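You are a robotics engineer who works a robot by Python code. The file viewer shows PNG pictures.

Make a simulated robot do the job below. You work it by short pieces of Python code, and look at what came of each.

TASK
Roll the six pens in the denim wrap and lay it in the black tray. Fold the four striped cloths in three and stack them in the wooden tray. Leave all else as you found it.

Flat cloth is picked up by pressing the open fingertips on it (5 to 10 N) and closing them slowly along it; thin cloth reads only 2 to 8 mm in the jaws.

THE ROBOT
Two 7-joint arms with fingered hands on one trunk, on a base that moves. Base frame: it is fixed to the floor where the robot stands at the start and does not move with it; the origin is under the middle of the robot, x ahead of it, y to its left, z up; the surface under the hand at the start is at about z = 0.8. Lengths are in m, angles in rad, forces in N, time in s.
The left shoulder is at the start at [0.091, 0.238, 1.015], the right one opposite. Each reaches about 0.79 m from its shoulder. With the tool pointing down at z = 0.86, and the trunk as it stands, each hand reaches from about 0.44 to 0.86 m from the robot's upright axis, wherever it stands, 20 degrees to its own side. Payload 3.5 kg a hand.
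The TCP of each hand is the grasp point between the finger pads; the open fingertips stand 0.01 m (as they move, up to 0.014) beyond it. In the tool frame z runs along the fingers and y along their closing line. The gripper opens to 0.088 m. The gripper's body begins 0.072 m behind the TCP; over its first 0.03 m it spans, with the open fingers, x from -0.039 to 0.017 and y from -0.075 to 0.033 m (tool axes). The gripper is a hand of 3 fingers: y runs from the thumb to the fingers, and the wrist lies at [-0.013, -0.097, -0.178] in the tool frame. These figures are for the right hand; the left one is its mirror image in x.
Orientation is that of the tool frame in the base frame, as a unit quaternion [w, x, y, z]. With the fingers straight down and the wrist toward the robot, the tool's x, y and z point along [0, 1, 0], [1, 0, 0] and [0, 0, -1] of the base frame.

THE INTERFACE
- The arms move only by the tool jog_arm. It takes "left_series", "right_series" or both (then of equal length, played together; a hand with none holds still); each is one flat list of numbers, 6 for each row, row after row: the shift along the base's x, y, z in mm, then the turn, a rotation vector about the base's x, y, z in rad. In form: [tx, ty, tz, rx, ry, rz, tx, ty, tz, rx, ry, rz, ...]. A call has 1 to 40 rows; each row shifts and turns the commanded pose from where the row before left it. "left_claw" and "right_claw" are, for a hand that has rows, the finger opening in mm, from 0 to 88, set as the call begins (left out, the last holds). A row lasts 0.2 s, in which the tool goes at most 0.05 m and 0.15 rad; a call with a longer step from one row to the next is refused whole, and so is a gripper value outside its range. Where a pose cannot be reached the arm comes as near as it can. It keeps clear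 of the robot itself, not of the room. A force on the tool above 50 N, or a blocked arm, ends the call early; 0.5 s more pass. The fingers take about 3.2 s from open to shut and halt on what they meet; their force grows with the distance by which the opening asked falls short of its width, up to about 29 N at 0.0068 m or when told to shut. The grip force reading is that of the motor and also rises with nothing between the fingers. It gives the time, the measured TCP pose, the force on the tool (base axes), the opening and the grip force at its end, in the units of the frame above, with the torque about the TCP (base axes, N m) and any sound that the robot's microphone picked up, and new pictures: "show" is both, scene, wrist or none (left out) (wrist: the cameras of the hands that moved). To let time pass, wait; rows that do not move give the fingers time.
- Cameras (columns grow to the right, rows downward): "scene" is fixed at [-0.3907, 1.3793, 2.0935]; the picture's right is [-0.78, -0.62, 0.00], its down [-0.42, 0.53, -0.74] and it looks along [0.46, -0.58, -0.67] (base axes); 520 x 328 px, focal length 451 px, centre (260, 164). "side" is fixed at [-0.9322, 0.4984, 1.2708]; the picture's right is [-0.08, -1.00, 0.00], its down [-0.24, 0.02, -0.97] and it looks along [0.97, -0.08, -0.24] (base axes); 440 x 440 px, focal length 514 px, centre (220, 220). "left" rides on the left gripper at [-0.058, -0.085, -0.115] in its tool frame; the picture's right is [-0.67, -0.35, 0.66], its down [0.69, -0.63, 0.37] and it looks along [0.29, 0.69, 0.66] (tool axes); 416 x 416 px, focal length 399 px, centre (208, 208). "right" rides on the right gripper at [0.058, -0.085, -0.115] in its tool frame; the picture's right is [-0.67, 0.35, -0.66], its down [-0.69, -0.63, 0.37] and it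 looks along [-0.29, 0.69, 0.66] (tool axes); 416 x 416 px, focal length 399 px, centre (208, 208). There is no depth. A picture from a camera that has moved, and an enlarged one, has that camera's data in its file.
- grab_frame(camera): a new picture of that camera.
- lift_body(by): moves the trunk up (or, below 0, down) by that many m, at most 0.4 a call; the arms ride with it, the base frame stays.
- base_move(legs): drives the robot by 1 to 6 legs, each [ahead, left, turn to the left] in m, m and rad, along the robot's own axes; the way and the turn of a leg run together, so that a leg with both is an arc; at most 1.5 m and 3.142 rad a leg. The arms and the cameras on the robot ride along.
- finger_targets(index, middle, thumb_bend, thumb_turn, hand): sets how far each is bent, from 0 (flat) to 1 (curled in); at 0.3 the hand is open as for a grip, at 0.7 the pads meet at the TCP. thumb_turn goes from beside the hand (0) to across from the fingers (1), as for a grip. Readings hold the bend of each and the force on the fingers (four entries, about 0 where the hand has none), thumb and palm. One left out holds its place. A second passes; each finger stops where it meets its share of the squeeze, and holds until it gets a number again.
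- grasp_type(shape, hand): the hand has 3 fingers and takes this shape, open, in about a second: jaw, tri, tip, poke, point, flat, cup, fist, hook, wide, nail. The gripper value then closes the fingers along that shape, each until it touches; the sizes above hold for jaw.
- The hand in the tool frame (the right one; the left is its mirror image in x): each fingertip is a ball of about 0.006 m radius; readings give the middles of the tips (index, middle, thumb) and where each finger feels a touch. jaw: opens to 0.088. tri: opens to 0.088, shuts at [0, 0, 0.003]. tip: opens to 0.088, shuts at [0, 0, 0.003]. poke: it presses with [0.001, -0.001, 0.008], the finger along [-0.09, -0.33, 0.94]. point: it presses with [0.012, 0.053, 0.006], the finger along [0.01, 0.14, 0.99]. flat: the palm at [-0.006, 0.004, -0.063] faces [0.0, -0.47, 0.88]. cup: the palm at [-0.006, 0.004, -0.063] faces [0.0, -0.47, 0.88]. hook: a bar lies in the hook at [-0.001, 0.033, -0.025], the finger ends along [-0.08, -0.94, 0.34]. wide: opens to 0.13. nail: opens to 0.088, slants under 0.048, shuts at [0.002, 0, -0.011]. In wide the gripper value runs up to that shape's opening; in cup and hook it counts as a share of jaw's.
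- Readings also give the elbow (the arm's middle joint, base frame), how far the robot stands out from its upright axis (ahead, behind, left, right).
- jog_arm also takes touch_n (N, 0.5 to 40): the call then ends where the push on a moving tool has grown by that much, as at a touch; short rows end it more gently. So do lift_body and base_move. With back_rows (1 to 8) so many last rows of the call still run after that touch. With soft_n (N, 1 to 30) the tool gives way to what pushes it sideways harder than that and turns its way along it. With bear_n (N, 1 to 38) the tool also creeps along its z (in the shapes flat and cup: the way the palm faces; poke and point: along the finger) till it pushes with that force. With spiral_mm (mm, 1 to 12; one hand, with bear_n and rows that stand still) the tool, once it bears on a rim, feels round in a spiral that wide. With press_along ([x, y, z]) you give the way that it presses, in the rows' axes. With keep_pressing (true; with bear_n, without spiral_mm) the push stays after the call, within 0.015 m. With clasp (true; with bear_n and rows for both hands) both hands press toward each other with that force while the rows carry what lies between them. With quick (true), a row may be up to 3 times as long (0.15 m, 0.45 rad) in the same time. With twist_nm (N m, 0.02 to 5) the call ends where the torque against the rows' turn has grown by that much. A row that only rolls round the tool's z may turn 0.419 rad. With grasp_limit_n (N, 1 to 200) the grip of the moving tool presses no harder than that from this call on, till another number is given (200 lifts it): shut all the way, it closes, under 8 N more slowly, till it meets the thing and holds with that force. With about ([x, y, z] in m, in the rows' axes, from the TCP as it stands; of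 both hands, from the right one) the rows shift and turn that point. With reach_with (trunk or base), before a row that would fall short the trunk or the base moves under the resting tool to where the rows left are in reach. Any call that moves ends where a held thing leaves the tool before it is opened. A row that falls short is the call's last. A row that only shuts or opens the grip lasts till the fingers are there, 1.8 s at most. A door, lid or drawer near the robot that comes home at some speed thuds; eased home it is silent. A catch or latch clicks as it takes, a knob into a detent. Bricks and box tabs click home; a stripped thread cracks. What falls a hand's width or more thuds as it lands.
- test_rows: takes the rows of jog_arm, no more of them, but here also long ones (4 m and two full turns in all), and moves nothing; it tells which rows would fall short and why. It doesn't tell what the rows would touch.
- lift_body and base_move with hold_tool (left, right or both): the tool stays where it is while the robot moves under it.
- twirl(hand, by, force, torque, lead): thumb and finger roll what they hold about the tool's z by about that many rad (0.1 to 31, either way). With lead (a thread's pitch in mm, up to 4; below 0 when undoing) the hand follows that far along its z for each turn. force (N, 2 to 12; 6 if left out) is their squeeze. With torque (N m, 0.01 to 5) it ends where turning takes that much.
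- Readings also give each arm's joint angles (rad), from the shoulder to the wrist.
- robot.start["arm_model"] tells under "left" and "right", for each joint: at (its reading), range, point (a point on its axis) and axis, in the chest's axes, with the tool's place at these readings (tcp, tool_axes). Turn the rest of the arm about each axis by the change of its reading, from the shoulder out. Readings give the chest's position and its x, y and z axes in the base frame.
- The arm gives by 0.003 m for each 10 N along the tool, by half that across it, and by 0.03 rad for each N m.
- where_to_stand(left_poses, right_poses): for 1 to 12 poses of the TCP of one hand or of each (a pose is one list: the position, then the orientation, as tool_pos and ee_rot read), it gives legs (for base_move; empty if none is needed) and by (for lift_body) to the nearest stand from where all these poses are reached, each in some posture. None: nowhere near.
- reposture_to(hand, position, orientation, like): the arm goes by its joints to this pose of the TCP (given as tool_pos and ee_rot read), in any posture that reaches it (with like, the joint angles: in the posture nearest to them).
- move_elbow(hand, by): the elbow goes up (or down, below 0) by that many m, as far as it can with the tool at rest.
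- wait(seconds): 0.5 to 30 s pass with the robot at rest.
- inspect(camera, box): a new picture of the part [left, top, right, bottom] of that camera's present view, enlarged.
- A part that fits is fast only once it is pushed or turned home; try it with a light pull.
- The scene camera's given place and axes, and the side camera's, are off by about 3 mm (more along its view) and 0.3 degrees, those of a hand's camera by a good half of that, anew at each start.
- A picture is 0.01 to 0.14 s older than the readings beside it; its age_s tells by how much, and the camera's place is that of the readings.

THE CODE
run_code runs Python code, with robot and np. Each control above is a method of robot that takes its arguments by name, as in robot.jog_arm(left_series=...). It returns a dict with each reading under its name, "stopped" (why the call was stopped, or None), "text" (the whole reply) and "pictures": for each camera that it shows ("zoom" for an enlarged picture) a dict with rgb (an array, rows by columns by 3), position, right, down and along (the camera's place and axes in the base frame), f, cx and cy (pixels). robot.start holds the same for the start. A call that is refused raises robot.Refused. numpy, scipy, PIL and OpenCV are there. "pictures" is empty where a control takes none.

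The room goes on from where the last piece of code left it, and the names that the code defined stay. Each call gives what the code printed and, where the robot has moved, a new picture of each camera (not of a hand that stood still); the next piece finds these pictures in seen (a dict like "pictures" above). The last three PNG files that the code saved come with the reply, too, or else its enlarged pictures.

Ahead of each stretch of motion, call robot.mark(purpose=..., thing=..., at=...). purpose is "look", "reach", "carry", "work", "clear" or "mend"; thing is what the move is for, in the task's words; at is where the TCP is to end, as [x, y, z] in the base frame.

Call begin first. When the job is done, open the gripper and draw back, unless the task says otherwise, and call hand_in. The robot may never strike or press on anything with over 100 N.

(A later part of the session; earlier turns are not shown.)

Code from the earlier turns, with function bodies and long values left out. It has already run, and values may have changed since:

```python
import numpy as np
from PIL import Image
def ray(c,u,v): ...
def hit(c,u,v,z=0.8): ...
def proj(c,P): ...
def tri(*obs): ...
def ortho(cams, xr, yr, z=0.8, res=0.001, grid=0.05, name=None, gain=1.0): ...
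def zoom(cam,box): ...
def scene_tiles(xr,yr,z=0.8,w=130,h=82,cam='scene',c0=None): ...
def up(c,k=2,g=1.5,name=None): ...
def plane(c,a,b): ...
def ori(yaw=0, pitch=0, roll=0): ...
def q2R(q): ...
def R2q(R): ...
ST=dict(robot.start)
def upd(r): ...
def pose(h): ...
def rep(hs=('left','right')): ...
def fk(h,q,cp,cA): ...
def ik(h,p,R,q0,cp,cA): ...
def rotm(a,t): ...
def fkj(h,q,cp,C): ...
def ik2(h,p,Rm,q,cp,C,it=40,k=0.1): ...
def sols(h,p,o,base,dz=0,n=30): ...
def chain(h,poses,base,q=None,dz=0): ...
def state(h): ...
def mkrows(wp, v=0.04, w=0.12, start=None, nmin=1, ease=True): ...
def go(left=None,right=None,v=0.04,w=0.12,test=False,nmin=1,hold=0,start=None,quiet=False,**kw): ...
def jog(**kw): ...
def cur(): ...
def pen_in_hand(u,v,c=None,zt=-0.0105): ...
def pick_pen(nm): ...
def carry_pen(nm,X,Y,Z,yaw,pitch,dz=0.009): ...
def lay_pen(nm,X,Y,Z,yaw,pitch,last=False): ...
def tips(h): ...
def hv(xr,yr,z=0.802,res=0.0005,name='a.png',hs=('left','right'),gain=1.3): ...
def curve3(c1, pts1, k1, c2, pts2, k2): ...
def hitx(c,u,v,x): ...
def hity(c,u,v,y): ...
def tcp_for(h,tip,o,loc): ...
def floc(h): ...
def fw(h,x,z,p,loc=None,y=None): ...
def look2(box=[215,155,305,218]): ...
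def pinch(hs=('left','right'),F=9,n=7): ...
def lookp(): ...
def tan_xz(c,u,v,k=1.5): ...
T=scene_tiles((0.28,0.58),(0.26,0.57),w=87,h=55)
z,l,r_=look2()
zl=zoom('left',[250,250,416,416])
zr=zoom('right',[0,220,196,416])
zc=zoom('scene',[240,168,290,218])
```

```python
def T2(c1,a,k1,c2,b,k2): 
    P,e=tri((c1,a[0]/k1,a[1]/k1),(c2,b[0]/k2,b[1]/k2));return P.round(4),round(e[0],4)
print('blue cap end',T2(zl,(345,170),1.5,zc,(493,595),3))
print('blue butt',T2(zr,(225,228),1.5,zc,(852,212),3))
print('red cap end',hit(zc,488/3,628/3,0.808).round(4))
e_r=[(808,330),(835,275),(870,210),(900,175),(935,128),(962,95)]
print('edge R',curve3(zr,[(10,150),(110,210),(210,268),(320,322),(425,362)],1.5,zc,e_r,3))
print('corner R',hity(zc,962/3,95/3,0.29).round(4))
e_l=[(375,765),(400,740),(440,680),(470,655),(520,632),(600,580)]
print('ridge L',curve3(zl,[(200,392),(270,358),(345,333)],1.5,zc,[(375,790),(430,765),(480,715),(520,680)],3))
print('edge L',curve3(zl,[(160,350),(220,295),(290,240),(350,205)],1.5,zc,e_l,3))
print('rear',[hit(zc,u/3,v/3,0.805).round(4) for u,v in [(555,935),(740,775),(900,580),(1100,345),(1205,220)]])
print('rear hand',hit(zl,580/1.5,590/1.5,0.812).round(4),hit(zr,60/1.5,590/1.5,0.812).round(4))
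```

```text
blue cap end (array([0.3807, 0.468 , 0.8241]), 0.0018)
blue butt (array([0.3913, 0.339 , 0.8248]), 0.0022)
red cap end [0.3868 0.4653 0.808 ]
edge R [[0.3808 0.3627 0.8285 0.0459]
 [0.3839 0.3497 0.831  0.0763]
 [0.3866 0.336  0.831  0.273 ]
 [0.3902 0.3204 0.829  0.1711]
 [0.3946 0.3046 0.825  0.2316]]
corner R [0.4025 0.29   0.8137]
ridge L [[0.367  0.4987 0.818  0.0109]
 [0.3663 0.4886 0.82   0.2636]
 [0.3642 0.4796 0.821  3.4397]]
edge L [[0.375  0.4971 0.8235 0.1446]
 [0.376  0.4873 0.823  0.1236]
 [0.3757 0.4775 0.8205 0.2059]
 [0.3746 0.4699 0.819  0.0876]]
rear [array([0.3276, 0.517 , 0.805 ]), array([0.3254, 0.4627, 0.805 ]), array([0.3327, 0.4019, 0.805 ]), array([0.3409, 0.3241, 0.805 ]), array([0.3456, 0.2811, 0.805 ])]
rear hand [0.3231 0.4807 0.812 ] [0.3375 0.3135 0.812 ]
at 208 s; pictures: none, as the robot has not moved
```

```python
go(left=[(0.395,0.492,0.8265,3,38,0),(0.366,0.492,0.824,3,38,0)],right=[(0.408,0.316,0.829,3,38,0),(0.380,0.316,0.828,3,38,0)],v=0.012,left_claw=26,right_claw=26,grasp_limit_n=12)
z,l,r_=look2()
```

```text
t 210.0 stopped: None base [-0.1945, 0.4056, 0.015] chest [-0.1208, 0.4056, 1.0124]
  left [0.3659 0.4918 0.8237] ypr [ 2.9 38.3 -0. ] F [1.8, -0.7, -0.9] w 0.0248 g 0.0 ff [0.0, 0.1, 0.0, 0.0, 0.0, 0.0] elb [0.219, 0.724, 0.96] q [1.564, 0.67, -0.874, 1.436, 2.199, -2.334, 1.915]
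  right [0.3797 0.3164 0.8273] ypr [ 2.8 38.1 -0.3] F [0.8, -2.1, 2.0] w 0.0263 g 0.1 ff [0.1, 0.1, 0.1, 0.0, 0.0, 0.1] elb [0.223, 0.095, 1.093] q [2.056, 0.826, -1.7, 1.401, -1.714, 1.595, -2.719]
at 210 s; pictures: scene, right, left, side, b.png, c.png
```

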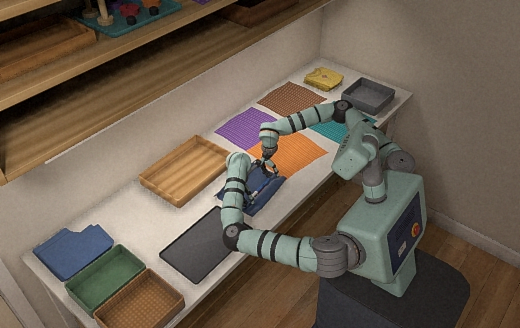

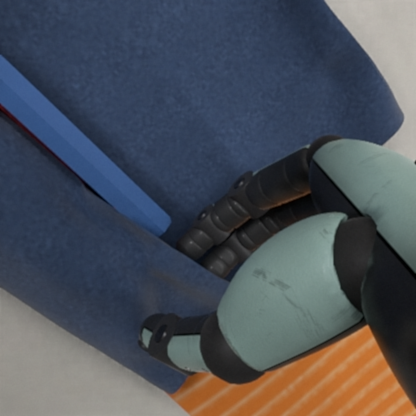

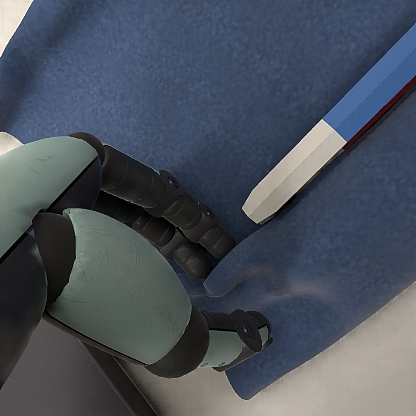

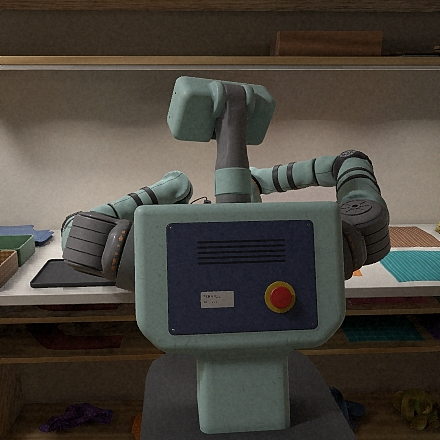

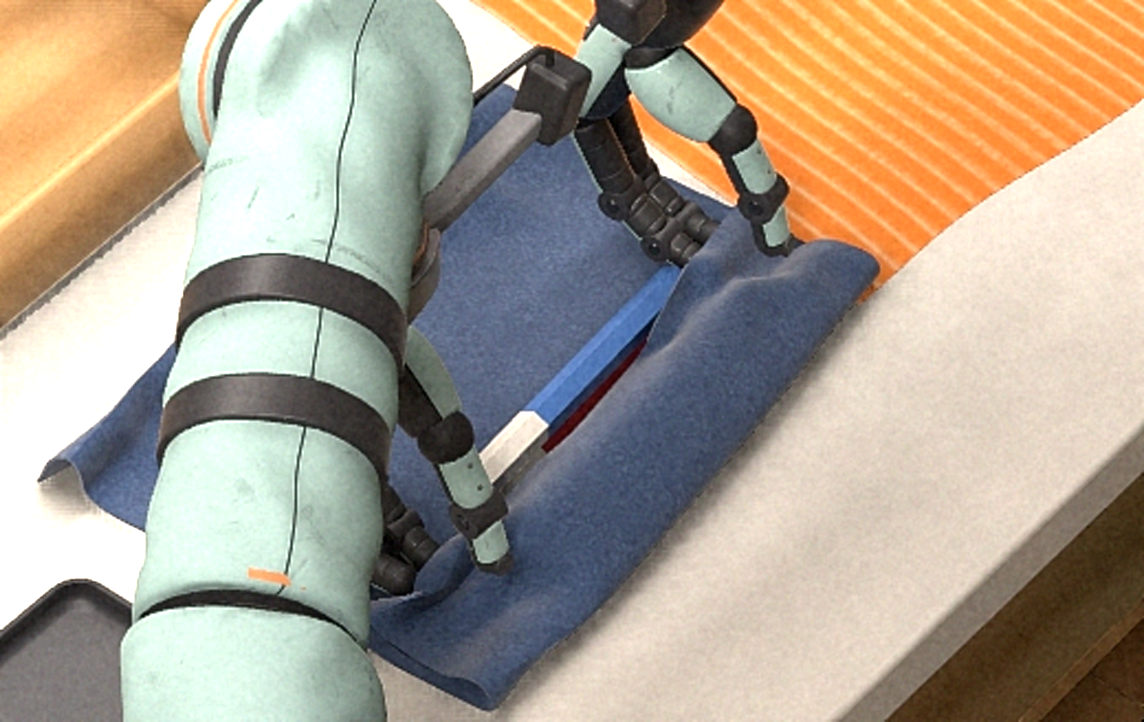

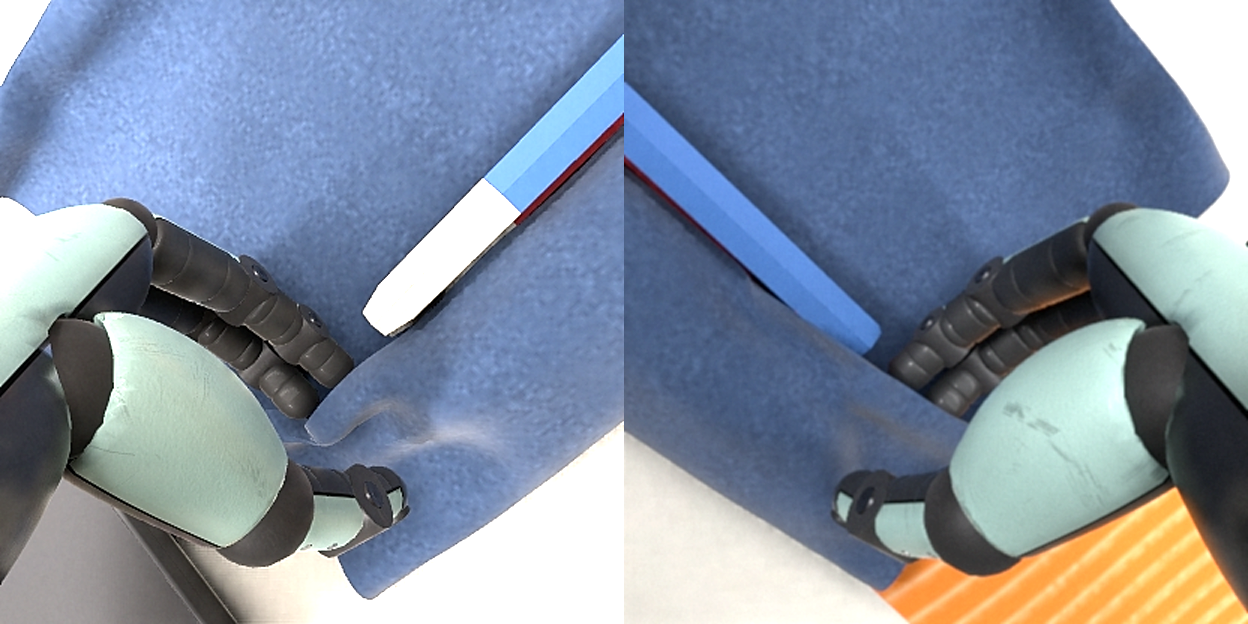

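```python
jog(left_series=[-1,0,0,0,0,0]*3+[0]*6*4,right_series=[-1,0,0,0,0,0]*3+[0]*6*4,left_claw=0,right_claw=0,grasp_limit_n=12)
print(ST['left_fingertips'],ST['right_fingertips'])
robot.mark(purpose='work',thing='denim wrap, inner edge',at=[0.352,0.493,0.866])
go(left=[(0.359,0.493,0.843,3,34,0),(0.353,0.493,0.864,3,28,0)],right=[(0.373,0.315,0.847,3,34,0),(0.367,0.315,0.868,3,28,0)],v=0.01,w=0.08)
print(ST['left_fingertips'],ST['right_fingertips'])
z,l,r_=look2()
```

```text
t 212.0 stopped: None base [-0.1945, 0.4056, 0.015] chest [-0.1208, 0.4056, 1.0124]
  left [0.3627 0.492  0.8239] ypr [ 2.9 38.3 -0. ] F [2.6, -0.9, -0.3] w 0.0 g 11.3 ff [0.0, 0.0, 0.0, 0.0, 0.1, 0.0] elb [0.219, 0.726, 0.961] q [1.562, 0.677, -0.878, 1.454, 2.208, -2.332, 1.925]
  right [0.3771 0.3167 0.8275] ypr [ 2.8 38.1 -0.3] F [-0.3, -2.6, 1.3] w 0.0 g 12.3 ff [0.0, 0.0, 0.0, 0.0, 0.0, 0.1] elb [0.223, 0.093, 1.093] q [2.056, 0.831, -1.698, 1.415, -1.716, 1.593, -2.709]
[[-0.0034, 0.0021, 0.0037], [0.0085, 0.0002, 0.0025], [0.0018, -0.0065, 0.0028]] [[0.0062, 0.0019, 0.0022], [-0.0089, -0.0012, 0.0028], [0.0002, -0.006, 0.0037]]
t 213.9 stopped: None base [-0.1945, 0.4056, 0.015] chest [-0.1209, 0.4056, 1.0123]
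  left [0.3531 0.4925 0.8635] ypr [ 2.7 28.1 -0.2] F [-0.1, -0.4, -0.2] w 0.0 g 12.1 ff [0.1, 0.1, 0.0, 0.0, 0.1, 0.1] elb [0.215, 0.748, 0.985] q [1.611, 0.771, -0.876, 1.672, 2.157, -2.297, 2.03]
  right [0.3662 0.3146 0.8684] ypr [ 3.1 28.   0.3] F [1.0, -2.7, 0.5] w 0.0 g 12.5 ff [0.0, 0.0, 0.0, 0.0, 0.1, 0.0] elb [0.203, 0.065, 1.123] q [2.143, 0.958, -1.667, 1.651, -1.815, 1.527, -2.522]
[[-0.0034, 0.0021, 0.0037], [0.0085, 0.0002, 0.0025], [0.0018, -0.0065, 0.0028]] [[0.0048, 0.0021, 0.0039], [-0.0089, -0.0012, 0.0028], [0.0003, -0.0043, 0.0026]]
at 215 s; pictures: scene, right, left, side, b.png, c.png
```

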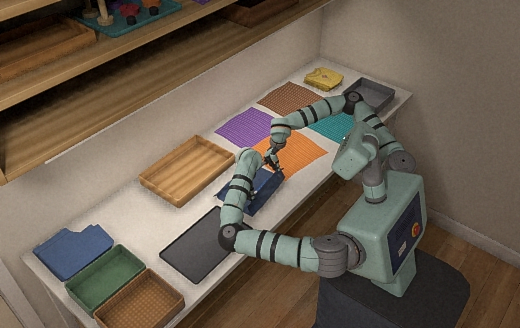

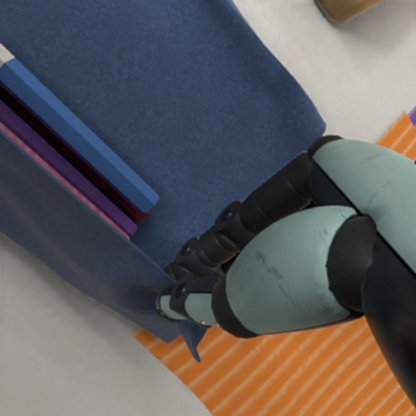

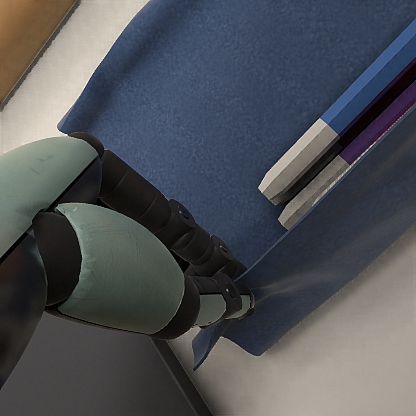

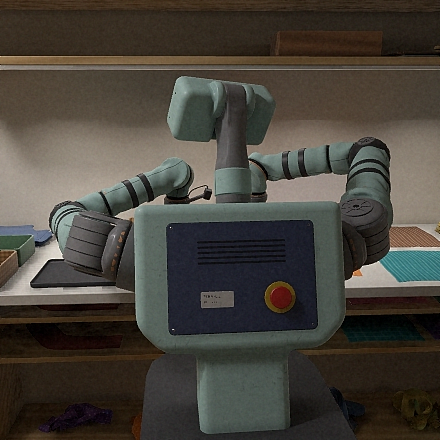

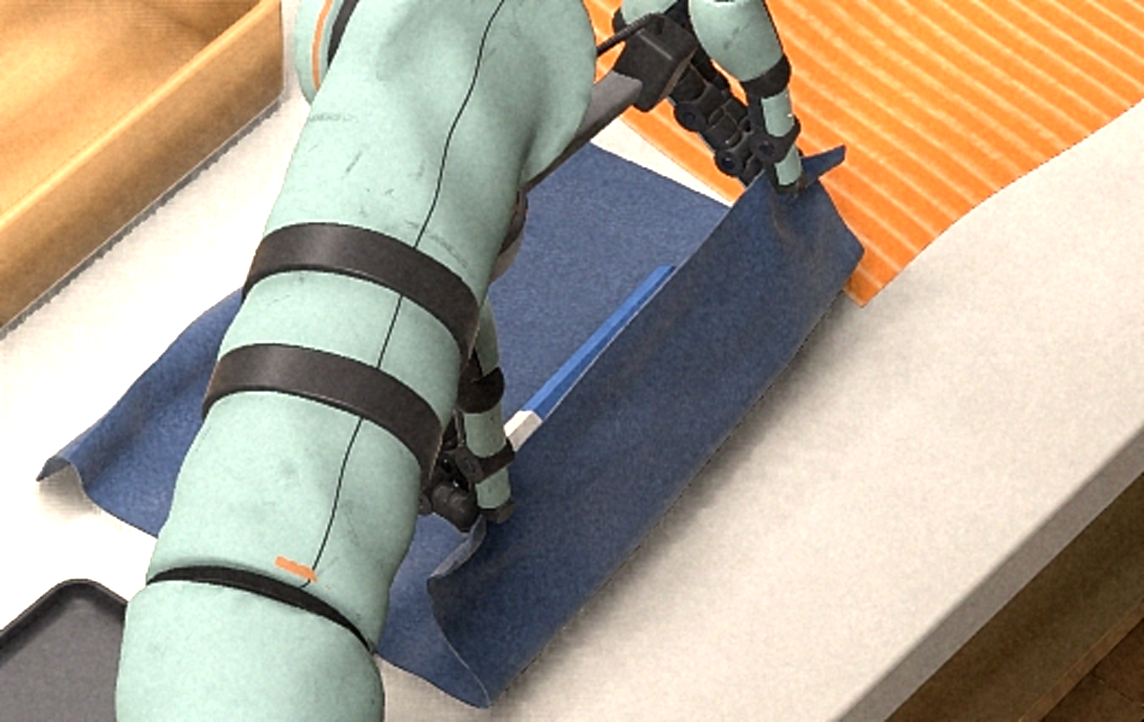

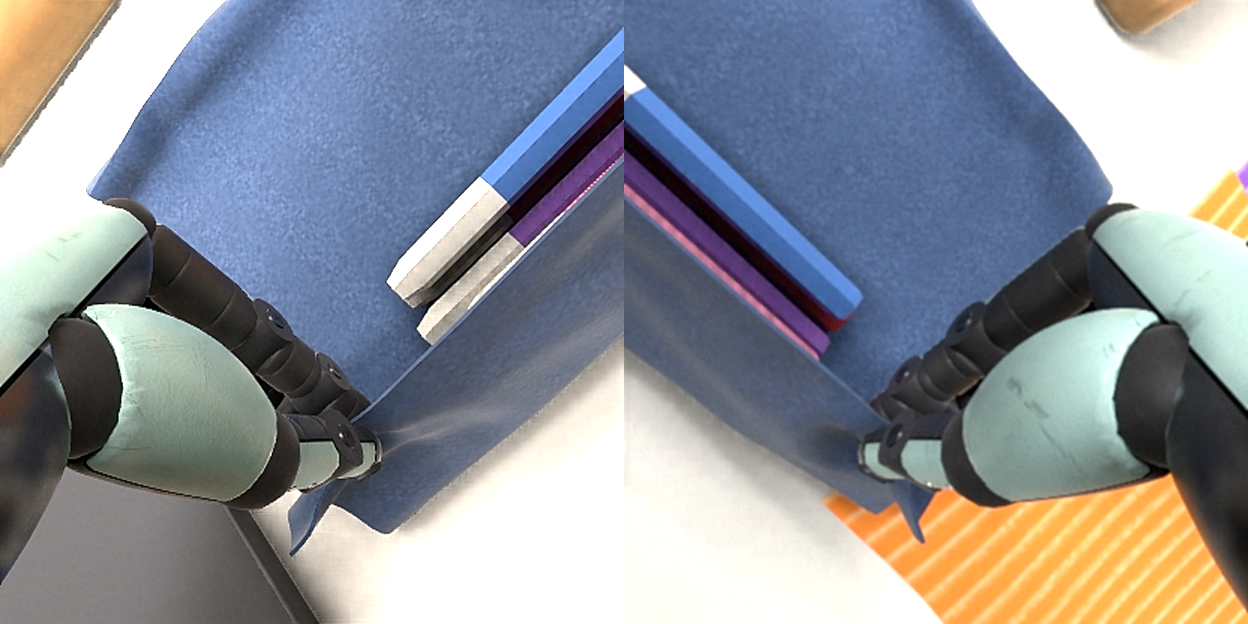

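```python
go(left=[(0.352,0.493,0.889,3,28,0)],right=[(0.366,0.315,0.893,3,28,0)],v=0.005,w=0.08)
print(ST['left_fingertips'],ST['right_fingertips'])
z,l,r_=look2()
hv((0.28,0.46),(0.26,0.56),z=0.812,gain=1.8)
```

```text
t 216.5 stopped: None base [-0.1945, 0.4056, 0.015] chest [-0.1216, 0.4055, 1.0139]
  left [0.352  0.4937 0.8885] ypr [ 2.9 27.7 -0. ] F [0.0, -1.4, -1.8] w 0.0 g 12.2 ff [0.1, 0.0, 0.0, 0.0, 0.0, 0.1] elb [0.216, 0.747, 1.003] q [1.662, 0.785, -0.878, 1.663, 2.227, -2.34, 2.061]
  right [0.3663 0.3154 0.8923] ypr [ 3.1 28.1  0.2] F [0.2, -1.0, 0.7] w 0.0 g 12.1 ff [0.1, 0.0, 0.0, 0.0, 0.0, 0.1] elb [0.199, 0.066, 1.136] q [2.182, 0.962, -1.662, 1.628, -1.792, 1.573, -2.562]
[[-0.0034, 0.0021, 0.0037], [0.0085, 0.0002, 0.0025], [0.0018, -0.0065, 0.0028]] [[0.0048, 0.0021, 0.0039], [-0.0089, -0.0012, 0.0028], [0.0003, -0.0043, 0.0026]]
at 217 s; pictures: scene, right, left, side, b.png, c.png, a.png
```

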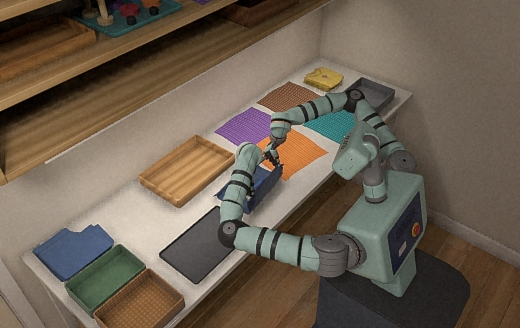

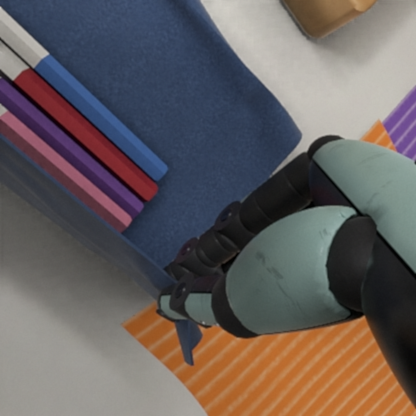

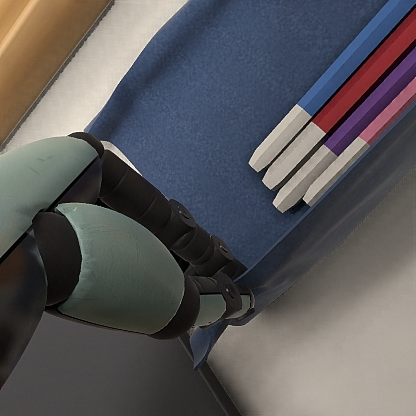

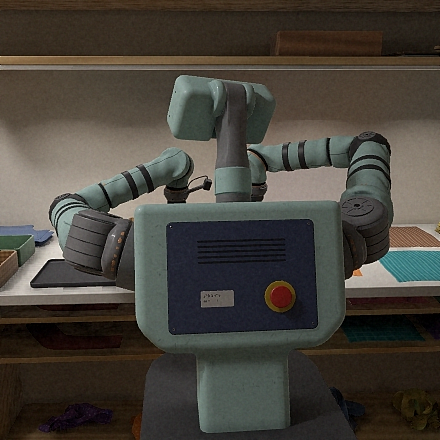

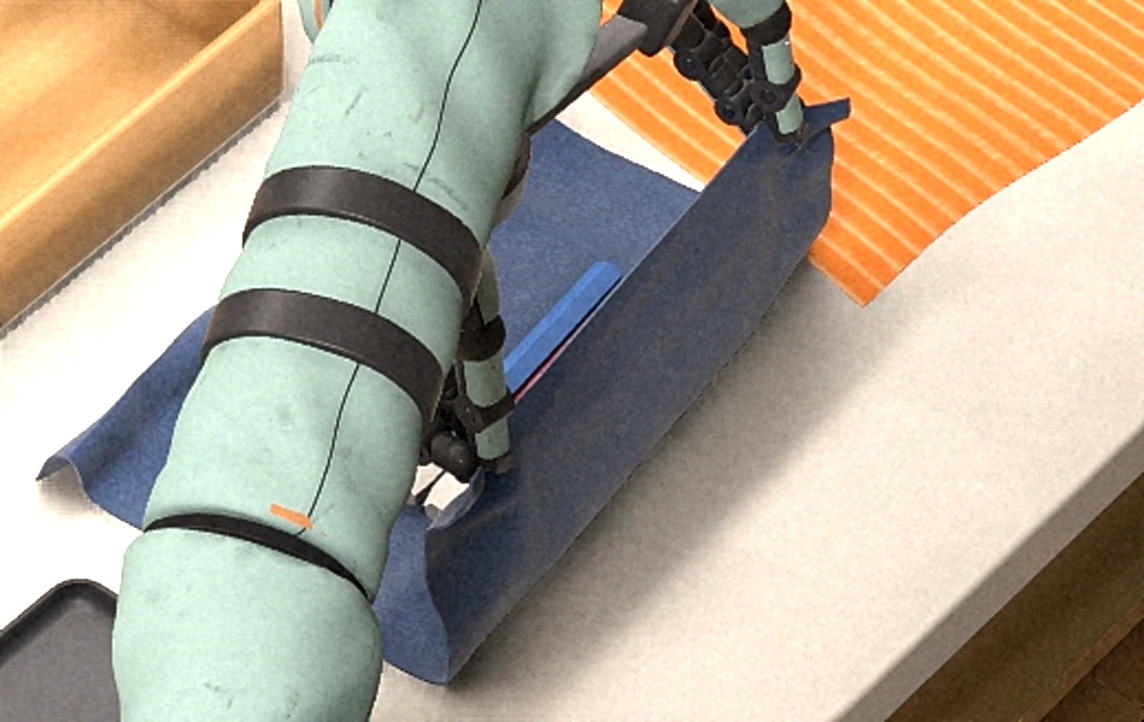

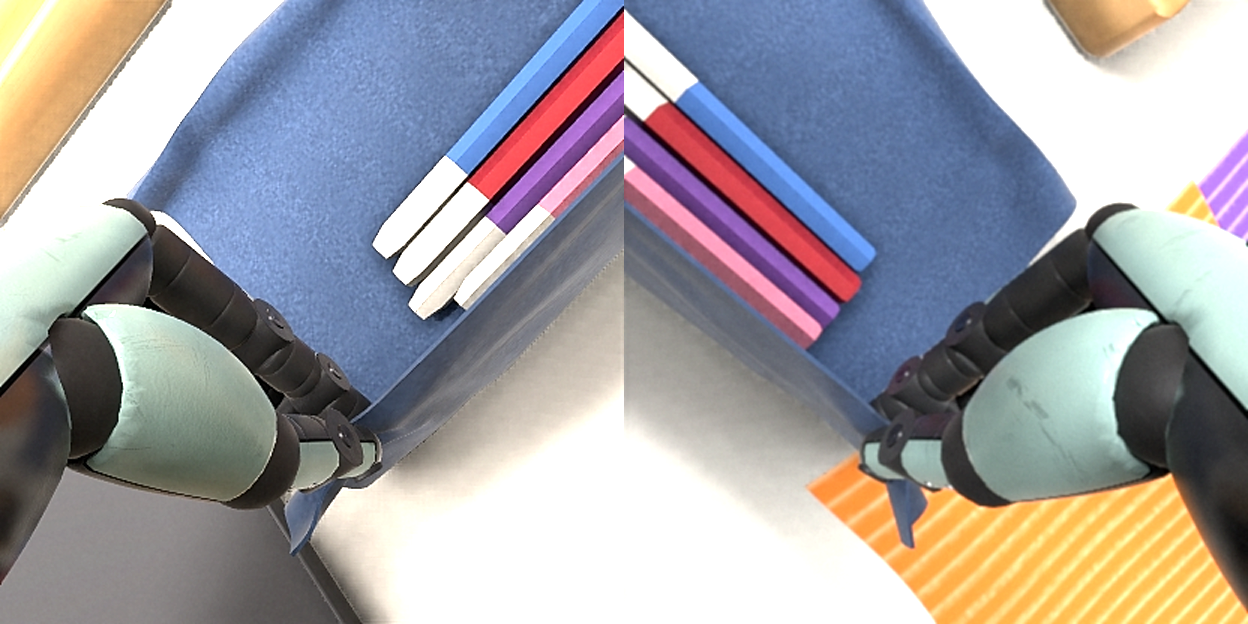

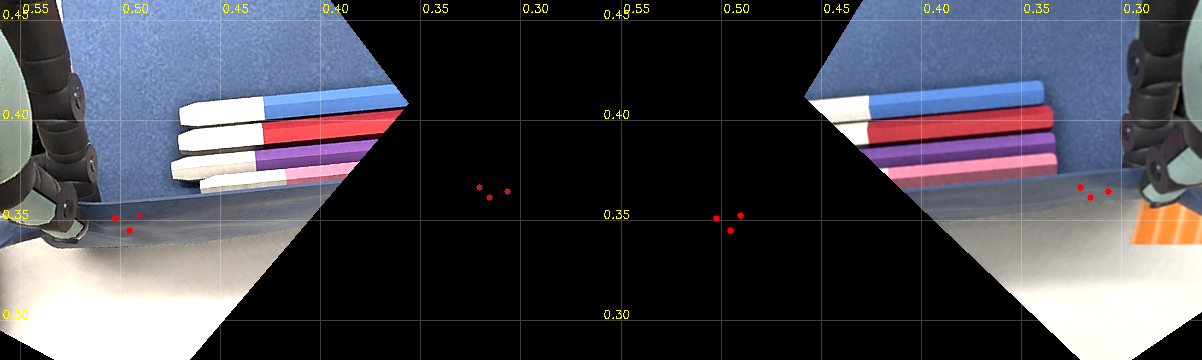

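```python
P=[(0.362,0.895,28),(0.386,0.880,32),(0.405,0.855,38),(0.411,0.829,42)]
go(left=[(x-0.007,0.493,zz-0.002,3.5,p,0) for x,zz,p in P],right=[(x+0.007,0.316,zz+0.001,3.5,p-3,0) for x,zz,p in P],v=0.008,w=0.08)
z,l,r_=look2()
hv((0.30,0.48),(0.26,0.56),z=0.812,gain=1.8)
```

```text
t 220.2 stopped: None base [-0.1945, 0.4056, 0.015] chest [-0.1213, 0.4057, 1.014]
  left [0.404  0.4922 0.8268] ypr [ 3.8 41.9  0.4] F [0.0, -1.0, -0.7] w 0.0 g 11.7 ff [0.1, 0.0, 0.0, 0.1, 0.1, 0.0] elb [0.228, 0.687, 0.971] q [1.628, 0.559, -0.855, 1.115, 2.189, -2.372, 1.763]
  right [0.4186 0.3159 0.83  ] ypr [ 3.3 38.8 -0.4] F [0.4, -1.9, 1.2] w 0.0 g 11.7 ff [0.1, 0.0, 0.0, 0.1, 0.1, 0.0] elb [0.232, 0.125, 1.084] q [2.042, 0.716, -1.717, 1.131, -1.684, 1.656, -2.915]
at 223 s; pictures: scene, right, left, side, b.png, c.png, a.png
```

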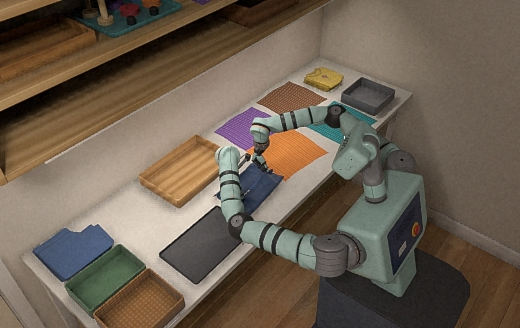

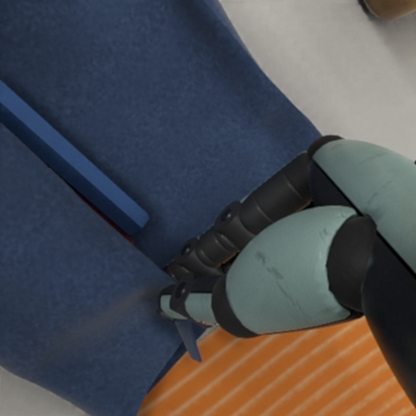

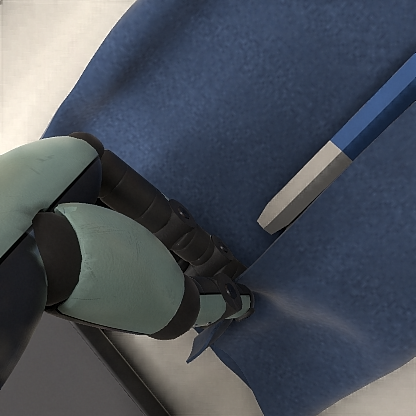

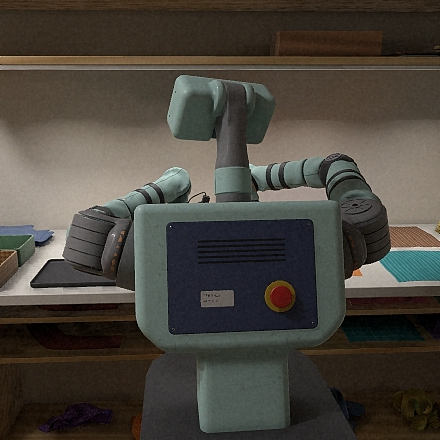

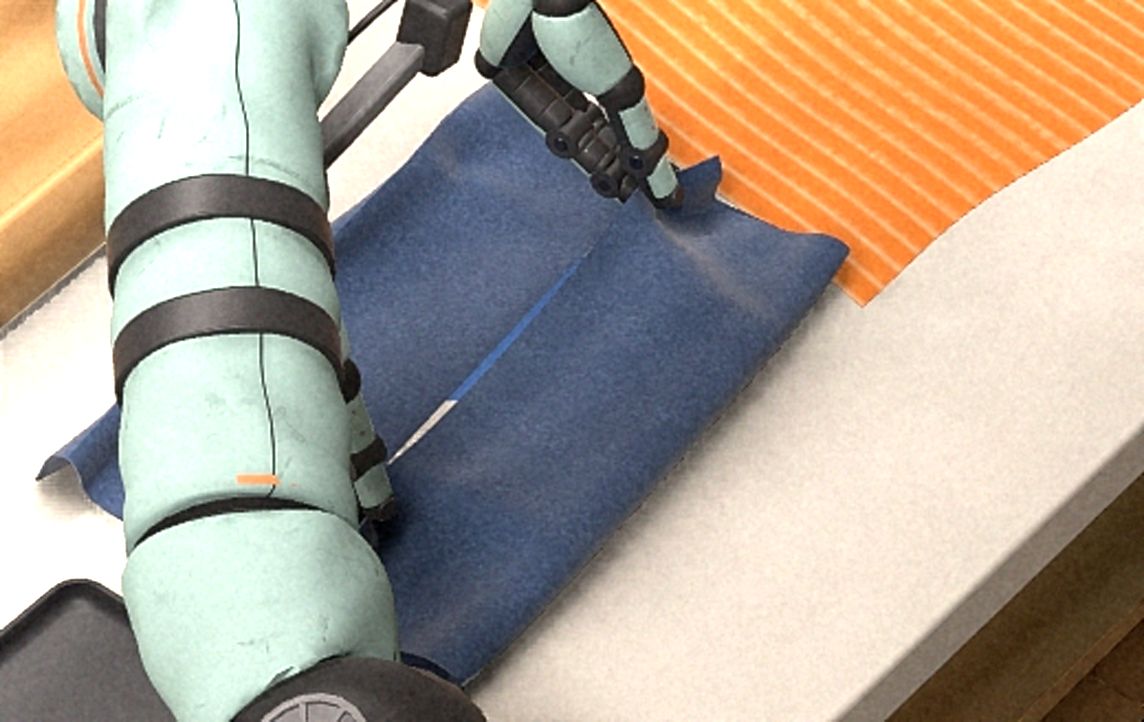

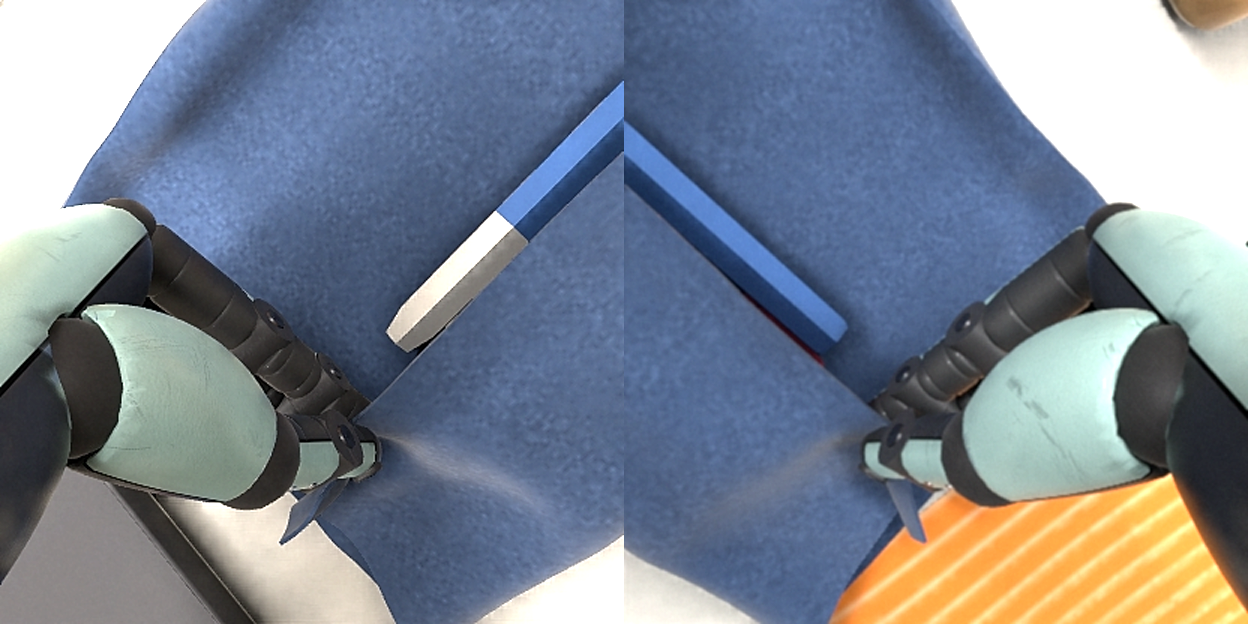

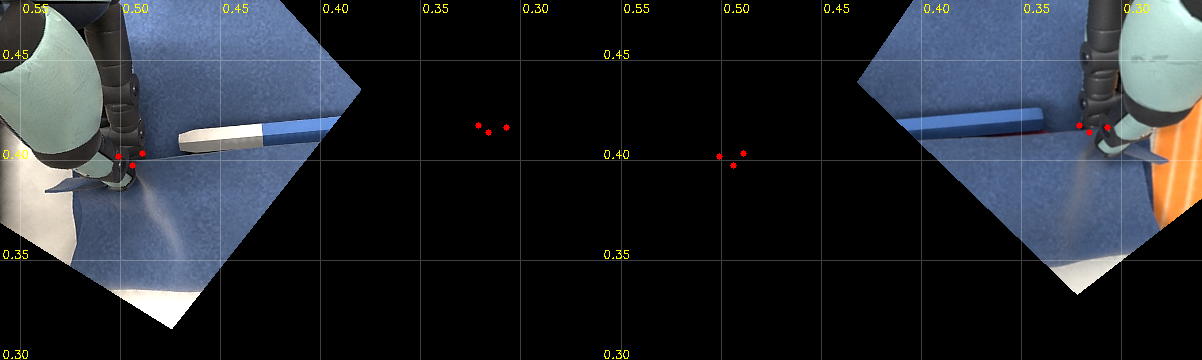

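```python
sl,sr=state('left'),state('right')
go(left=[sl+[0.003,0,-0.003,0,0,0]],right=[sr+[0.003,0,-0.003,0,0,0]],nmin=3,left_claw=20,right_claw=20,quiet=True)
robot.mark(purpose='reach',thing='denim wrap, far edge and pens',at=[0.50,0.35,0.815])
Lw=[(0.425,0.493,0.828,3.5,40,0),(0.425,0.485,0.858,3.5,22,0),(0.384,0.425,0.862,4,0,0),(0.384,0.408,0.845,4,0,0)]
Rw=[(0.44,0.317,0.830,3.5,37,0),(0.475,0.325,0.855,3.5,24,4),(0.50,0.345,0.852,2,15,8),(0.503,0.35,0.842,2,15,8)]
go(left=Lw,right=Rw,test=True)
```

```text
9 rows: every row is in reach
left fingertips at the last pose, as now bent (base frame): [[0.401, 0.404, 0.841], [0.4, 0.418, 0.841], [0.366, 0.407, 0.842]]
right fingertips at the last pose, as now bent (base frame): [[0.518, 0.356, 0.835], [0.518, 0.342, 0.833], [0.486, 0.349, 0.844]]
at 225 s; pictures: scene, right, left, side
```

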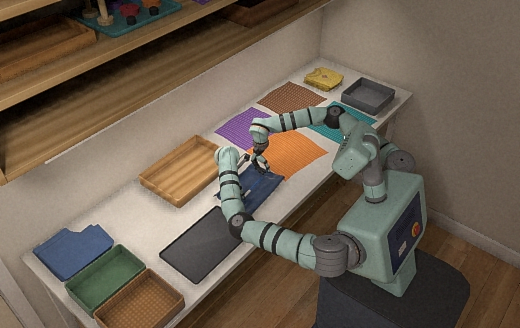

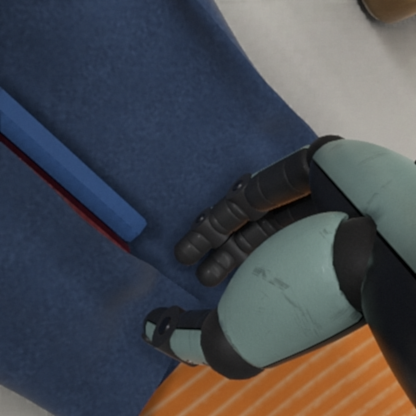

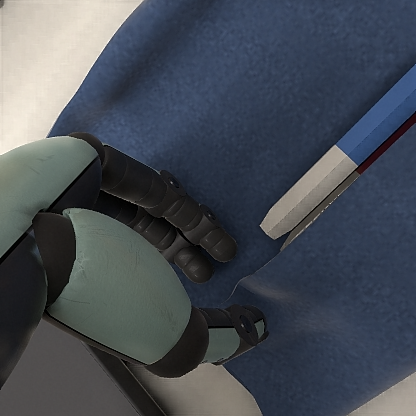

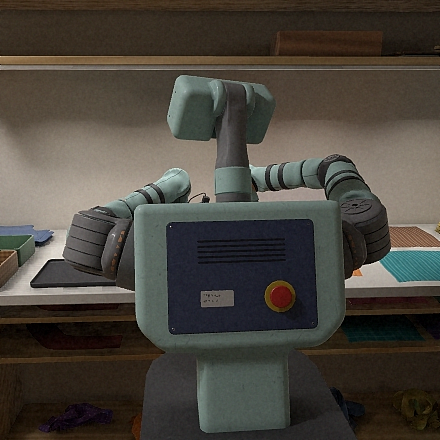

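```python
Lw[0]=(0.418,0.493,0.838,3.5,38,0);Rw[0]=(0.435,0.317,0.84,3.5,36,0)
go(left=Lw,right=Rw,nmin=13,left_claw=88,right_claw=38)
print(tips('left').round(4),tips('right').round(4))
z,l,r_=look2()
hv((0.31,0.56),(0.26,0.56),z=0.81,gain=1.8)
```

```text
t 228.4 stopped: None base [-0.1945, 0.4056, 0.015] chest [-0.1209, 0.4054, 1.0129]
  left [0.3841 0.4079 0.8453] ypr [4.1 0.2 0. ] F [-0.1, -0.7, -0.1] w 0.0821 g 0.0 ff [0.1, 0.0, 0.0, 0.0, 0.0, 0.1] elb [0.225, 0.684, 0.947] q [1.571, 0.531, -0.939, 1.772, 1.513, -2.251, 2.168]
  right [0.5029 0.3497 0.8421] ypr [ 2.1 14.9  8. ] F [1.1, -0.2, -2.3] w 0.0366 g 0.0 ff [0.0, 0.0, 0.0, 0.0, 0.0, 0.0] elb [0.234, 0.124, 1.074] q [2.007, 0.712, -1.613, 1.122, -1.836, 1.255, -2.583]
[[0.4317 0.406  0.8416]
 [0.4328 0.4218 0.8427]
 [0.3341 0.4044 0.8448]] [[0.5251 0.3559 0.8338]
 [0.526  0.3415 0.8309]
 [0.478  0.3489 0.8471]]
at 228 s; pictures: scene, right, left, side, b.png, c.png, a.png
```

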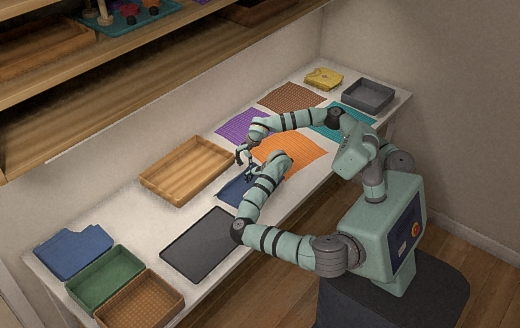

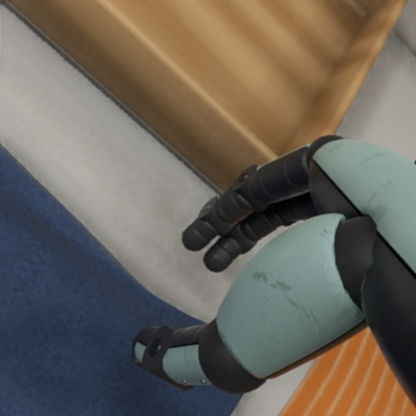

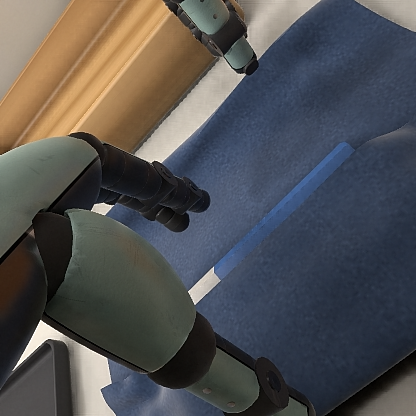

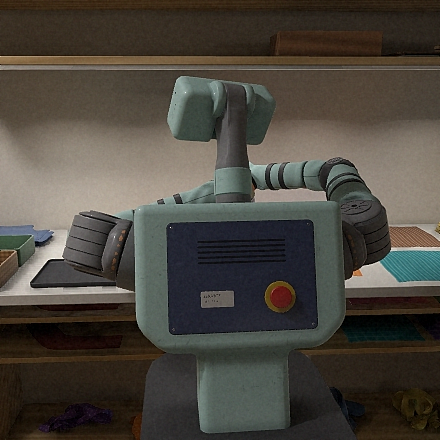

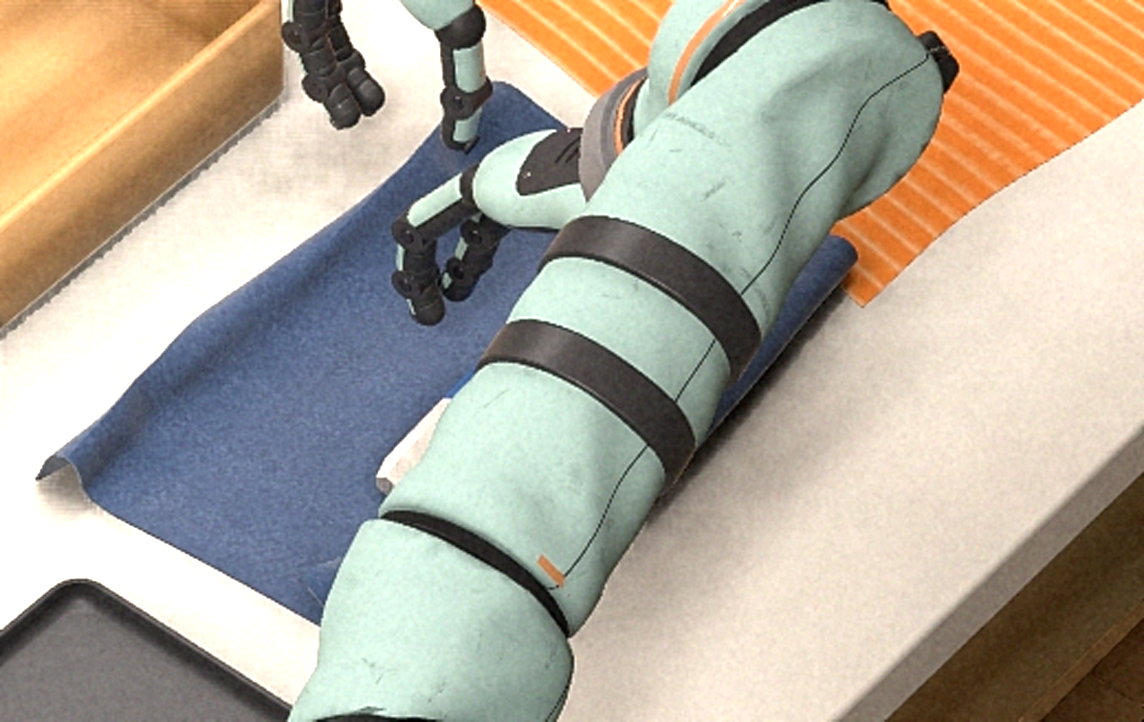

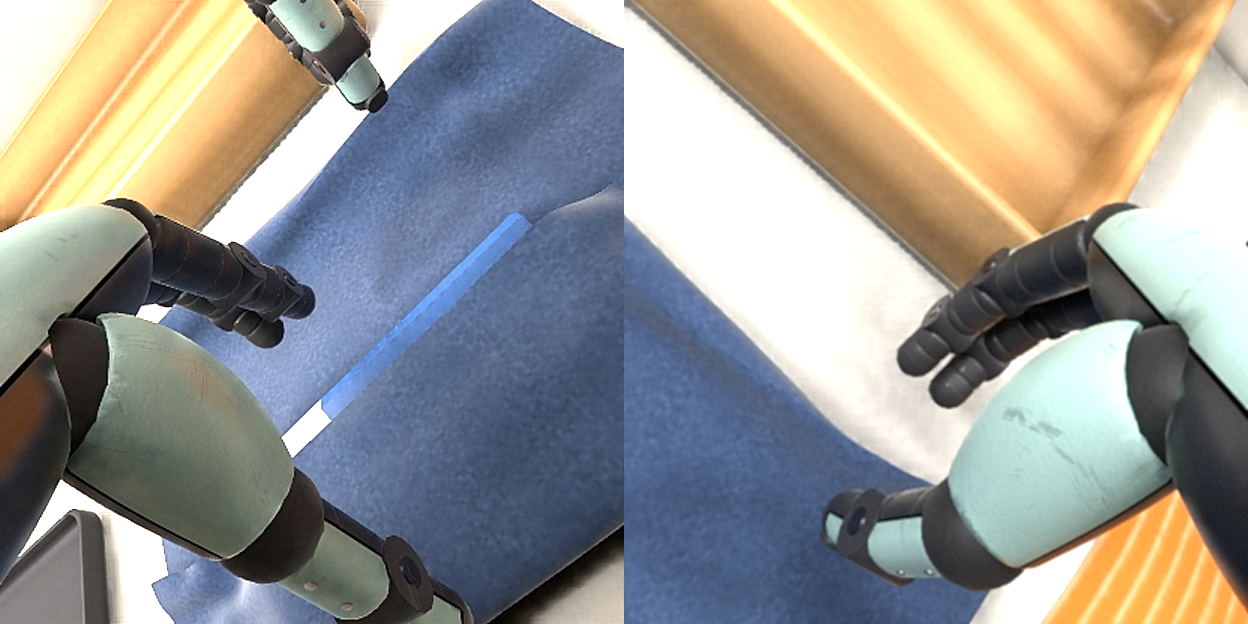

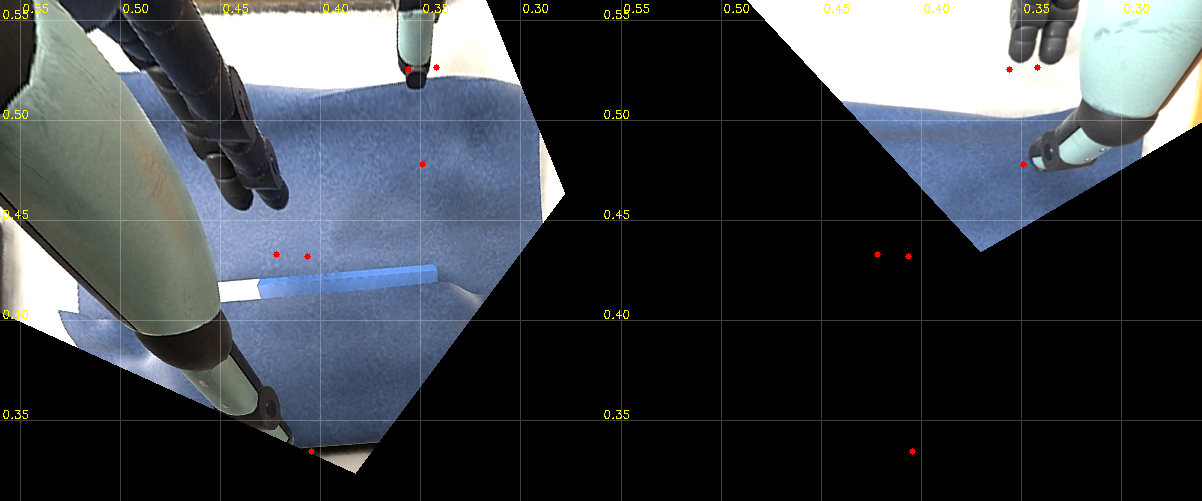

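```python
go(left=[(0.3815,0.404,0.83,4,-1,0),(0.3815,0.404,0.8135,4,-1,0)],right=[(0.496,0.35,0.828,2,12,6),(0.494,0.35,0.817,2,12,6)],v=0.008)
jog(right_series=[0]*6*7,right_claw=0,grasp_limit_n=13)
print(ST['right_fingertips'],tips('left').round(4))
z,l,r_=look2()
```

```text
t 229.8 stopped: None base [-0.1945, 0.4056, 0.015] chest [-0.121, 0.4054, 1.0128]
  left [0.3811 0.4042 0.813 ] ypr [ 4.1 -0.8 -0.4] F [0.8, 0.8, 0.9] w 0.0821 g 0.0 ff [0.2, 0.0, 0.0, 0.1, 0.0, 0.0] elb [0.219, 0.684, 0.925] q [1.506, 0.511, -0.976, 1.784, 1.391, -2.19, 2.154]
  right [0.4941 0.3497 0.8168] ypr [ 1.9 12.3  5.8] F [0.0, -0.3, -0.4] w 0.0366 g 0.0 ff [0.0, 0.0, 0.0, 0.0, 0.1, 0.0] elb [0.234, 0.117, 1.069] q [1.988, 0.73, -1.649, 1.234, -1.932, 1.19, -2.447]
t 233.5 stopped: None base [-0.1945, 0.4056, 0.015] chest [-0.1211, 0.4054, 1.0129]
  right [0.494  0.3496 0.8169] ypr [ 1.9 12.3  5.8] F [-0.1, -0.3, -0.4] w 0.0 g 13.0 ff [0.0, 0.0, 0.0, 0.0, 0.0, 0.1] elb [0.234, 0.117, 1.069] q [1.986, 0.73, -1.649, 1.234, -1.932, 1.19, -2.449]
[[0.0065, 0.0023, 0.0045], [-0.0104, -0.0012, 0.0027], [-0.0009, -0.0067, 0.004]] [[0.4286 0.4022 0.8103]
 [0.4297 0.418  0.8114]
 [0.3309 0.4006 0.8119]]
at 234 s; pictures: scene, right, left, side, b.png, c.png
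```

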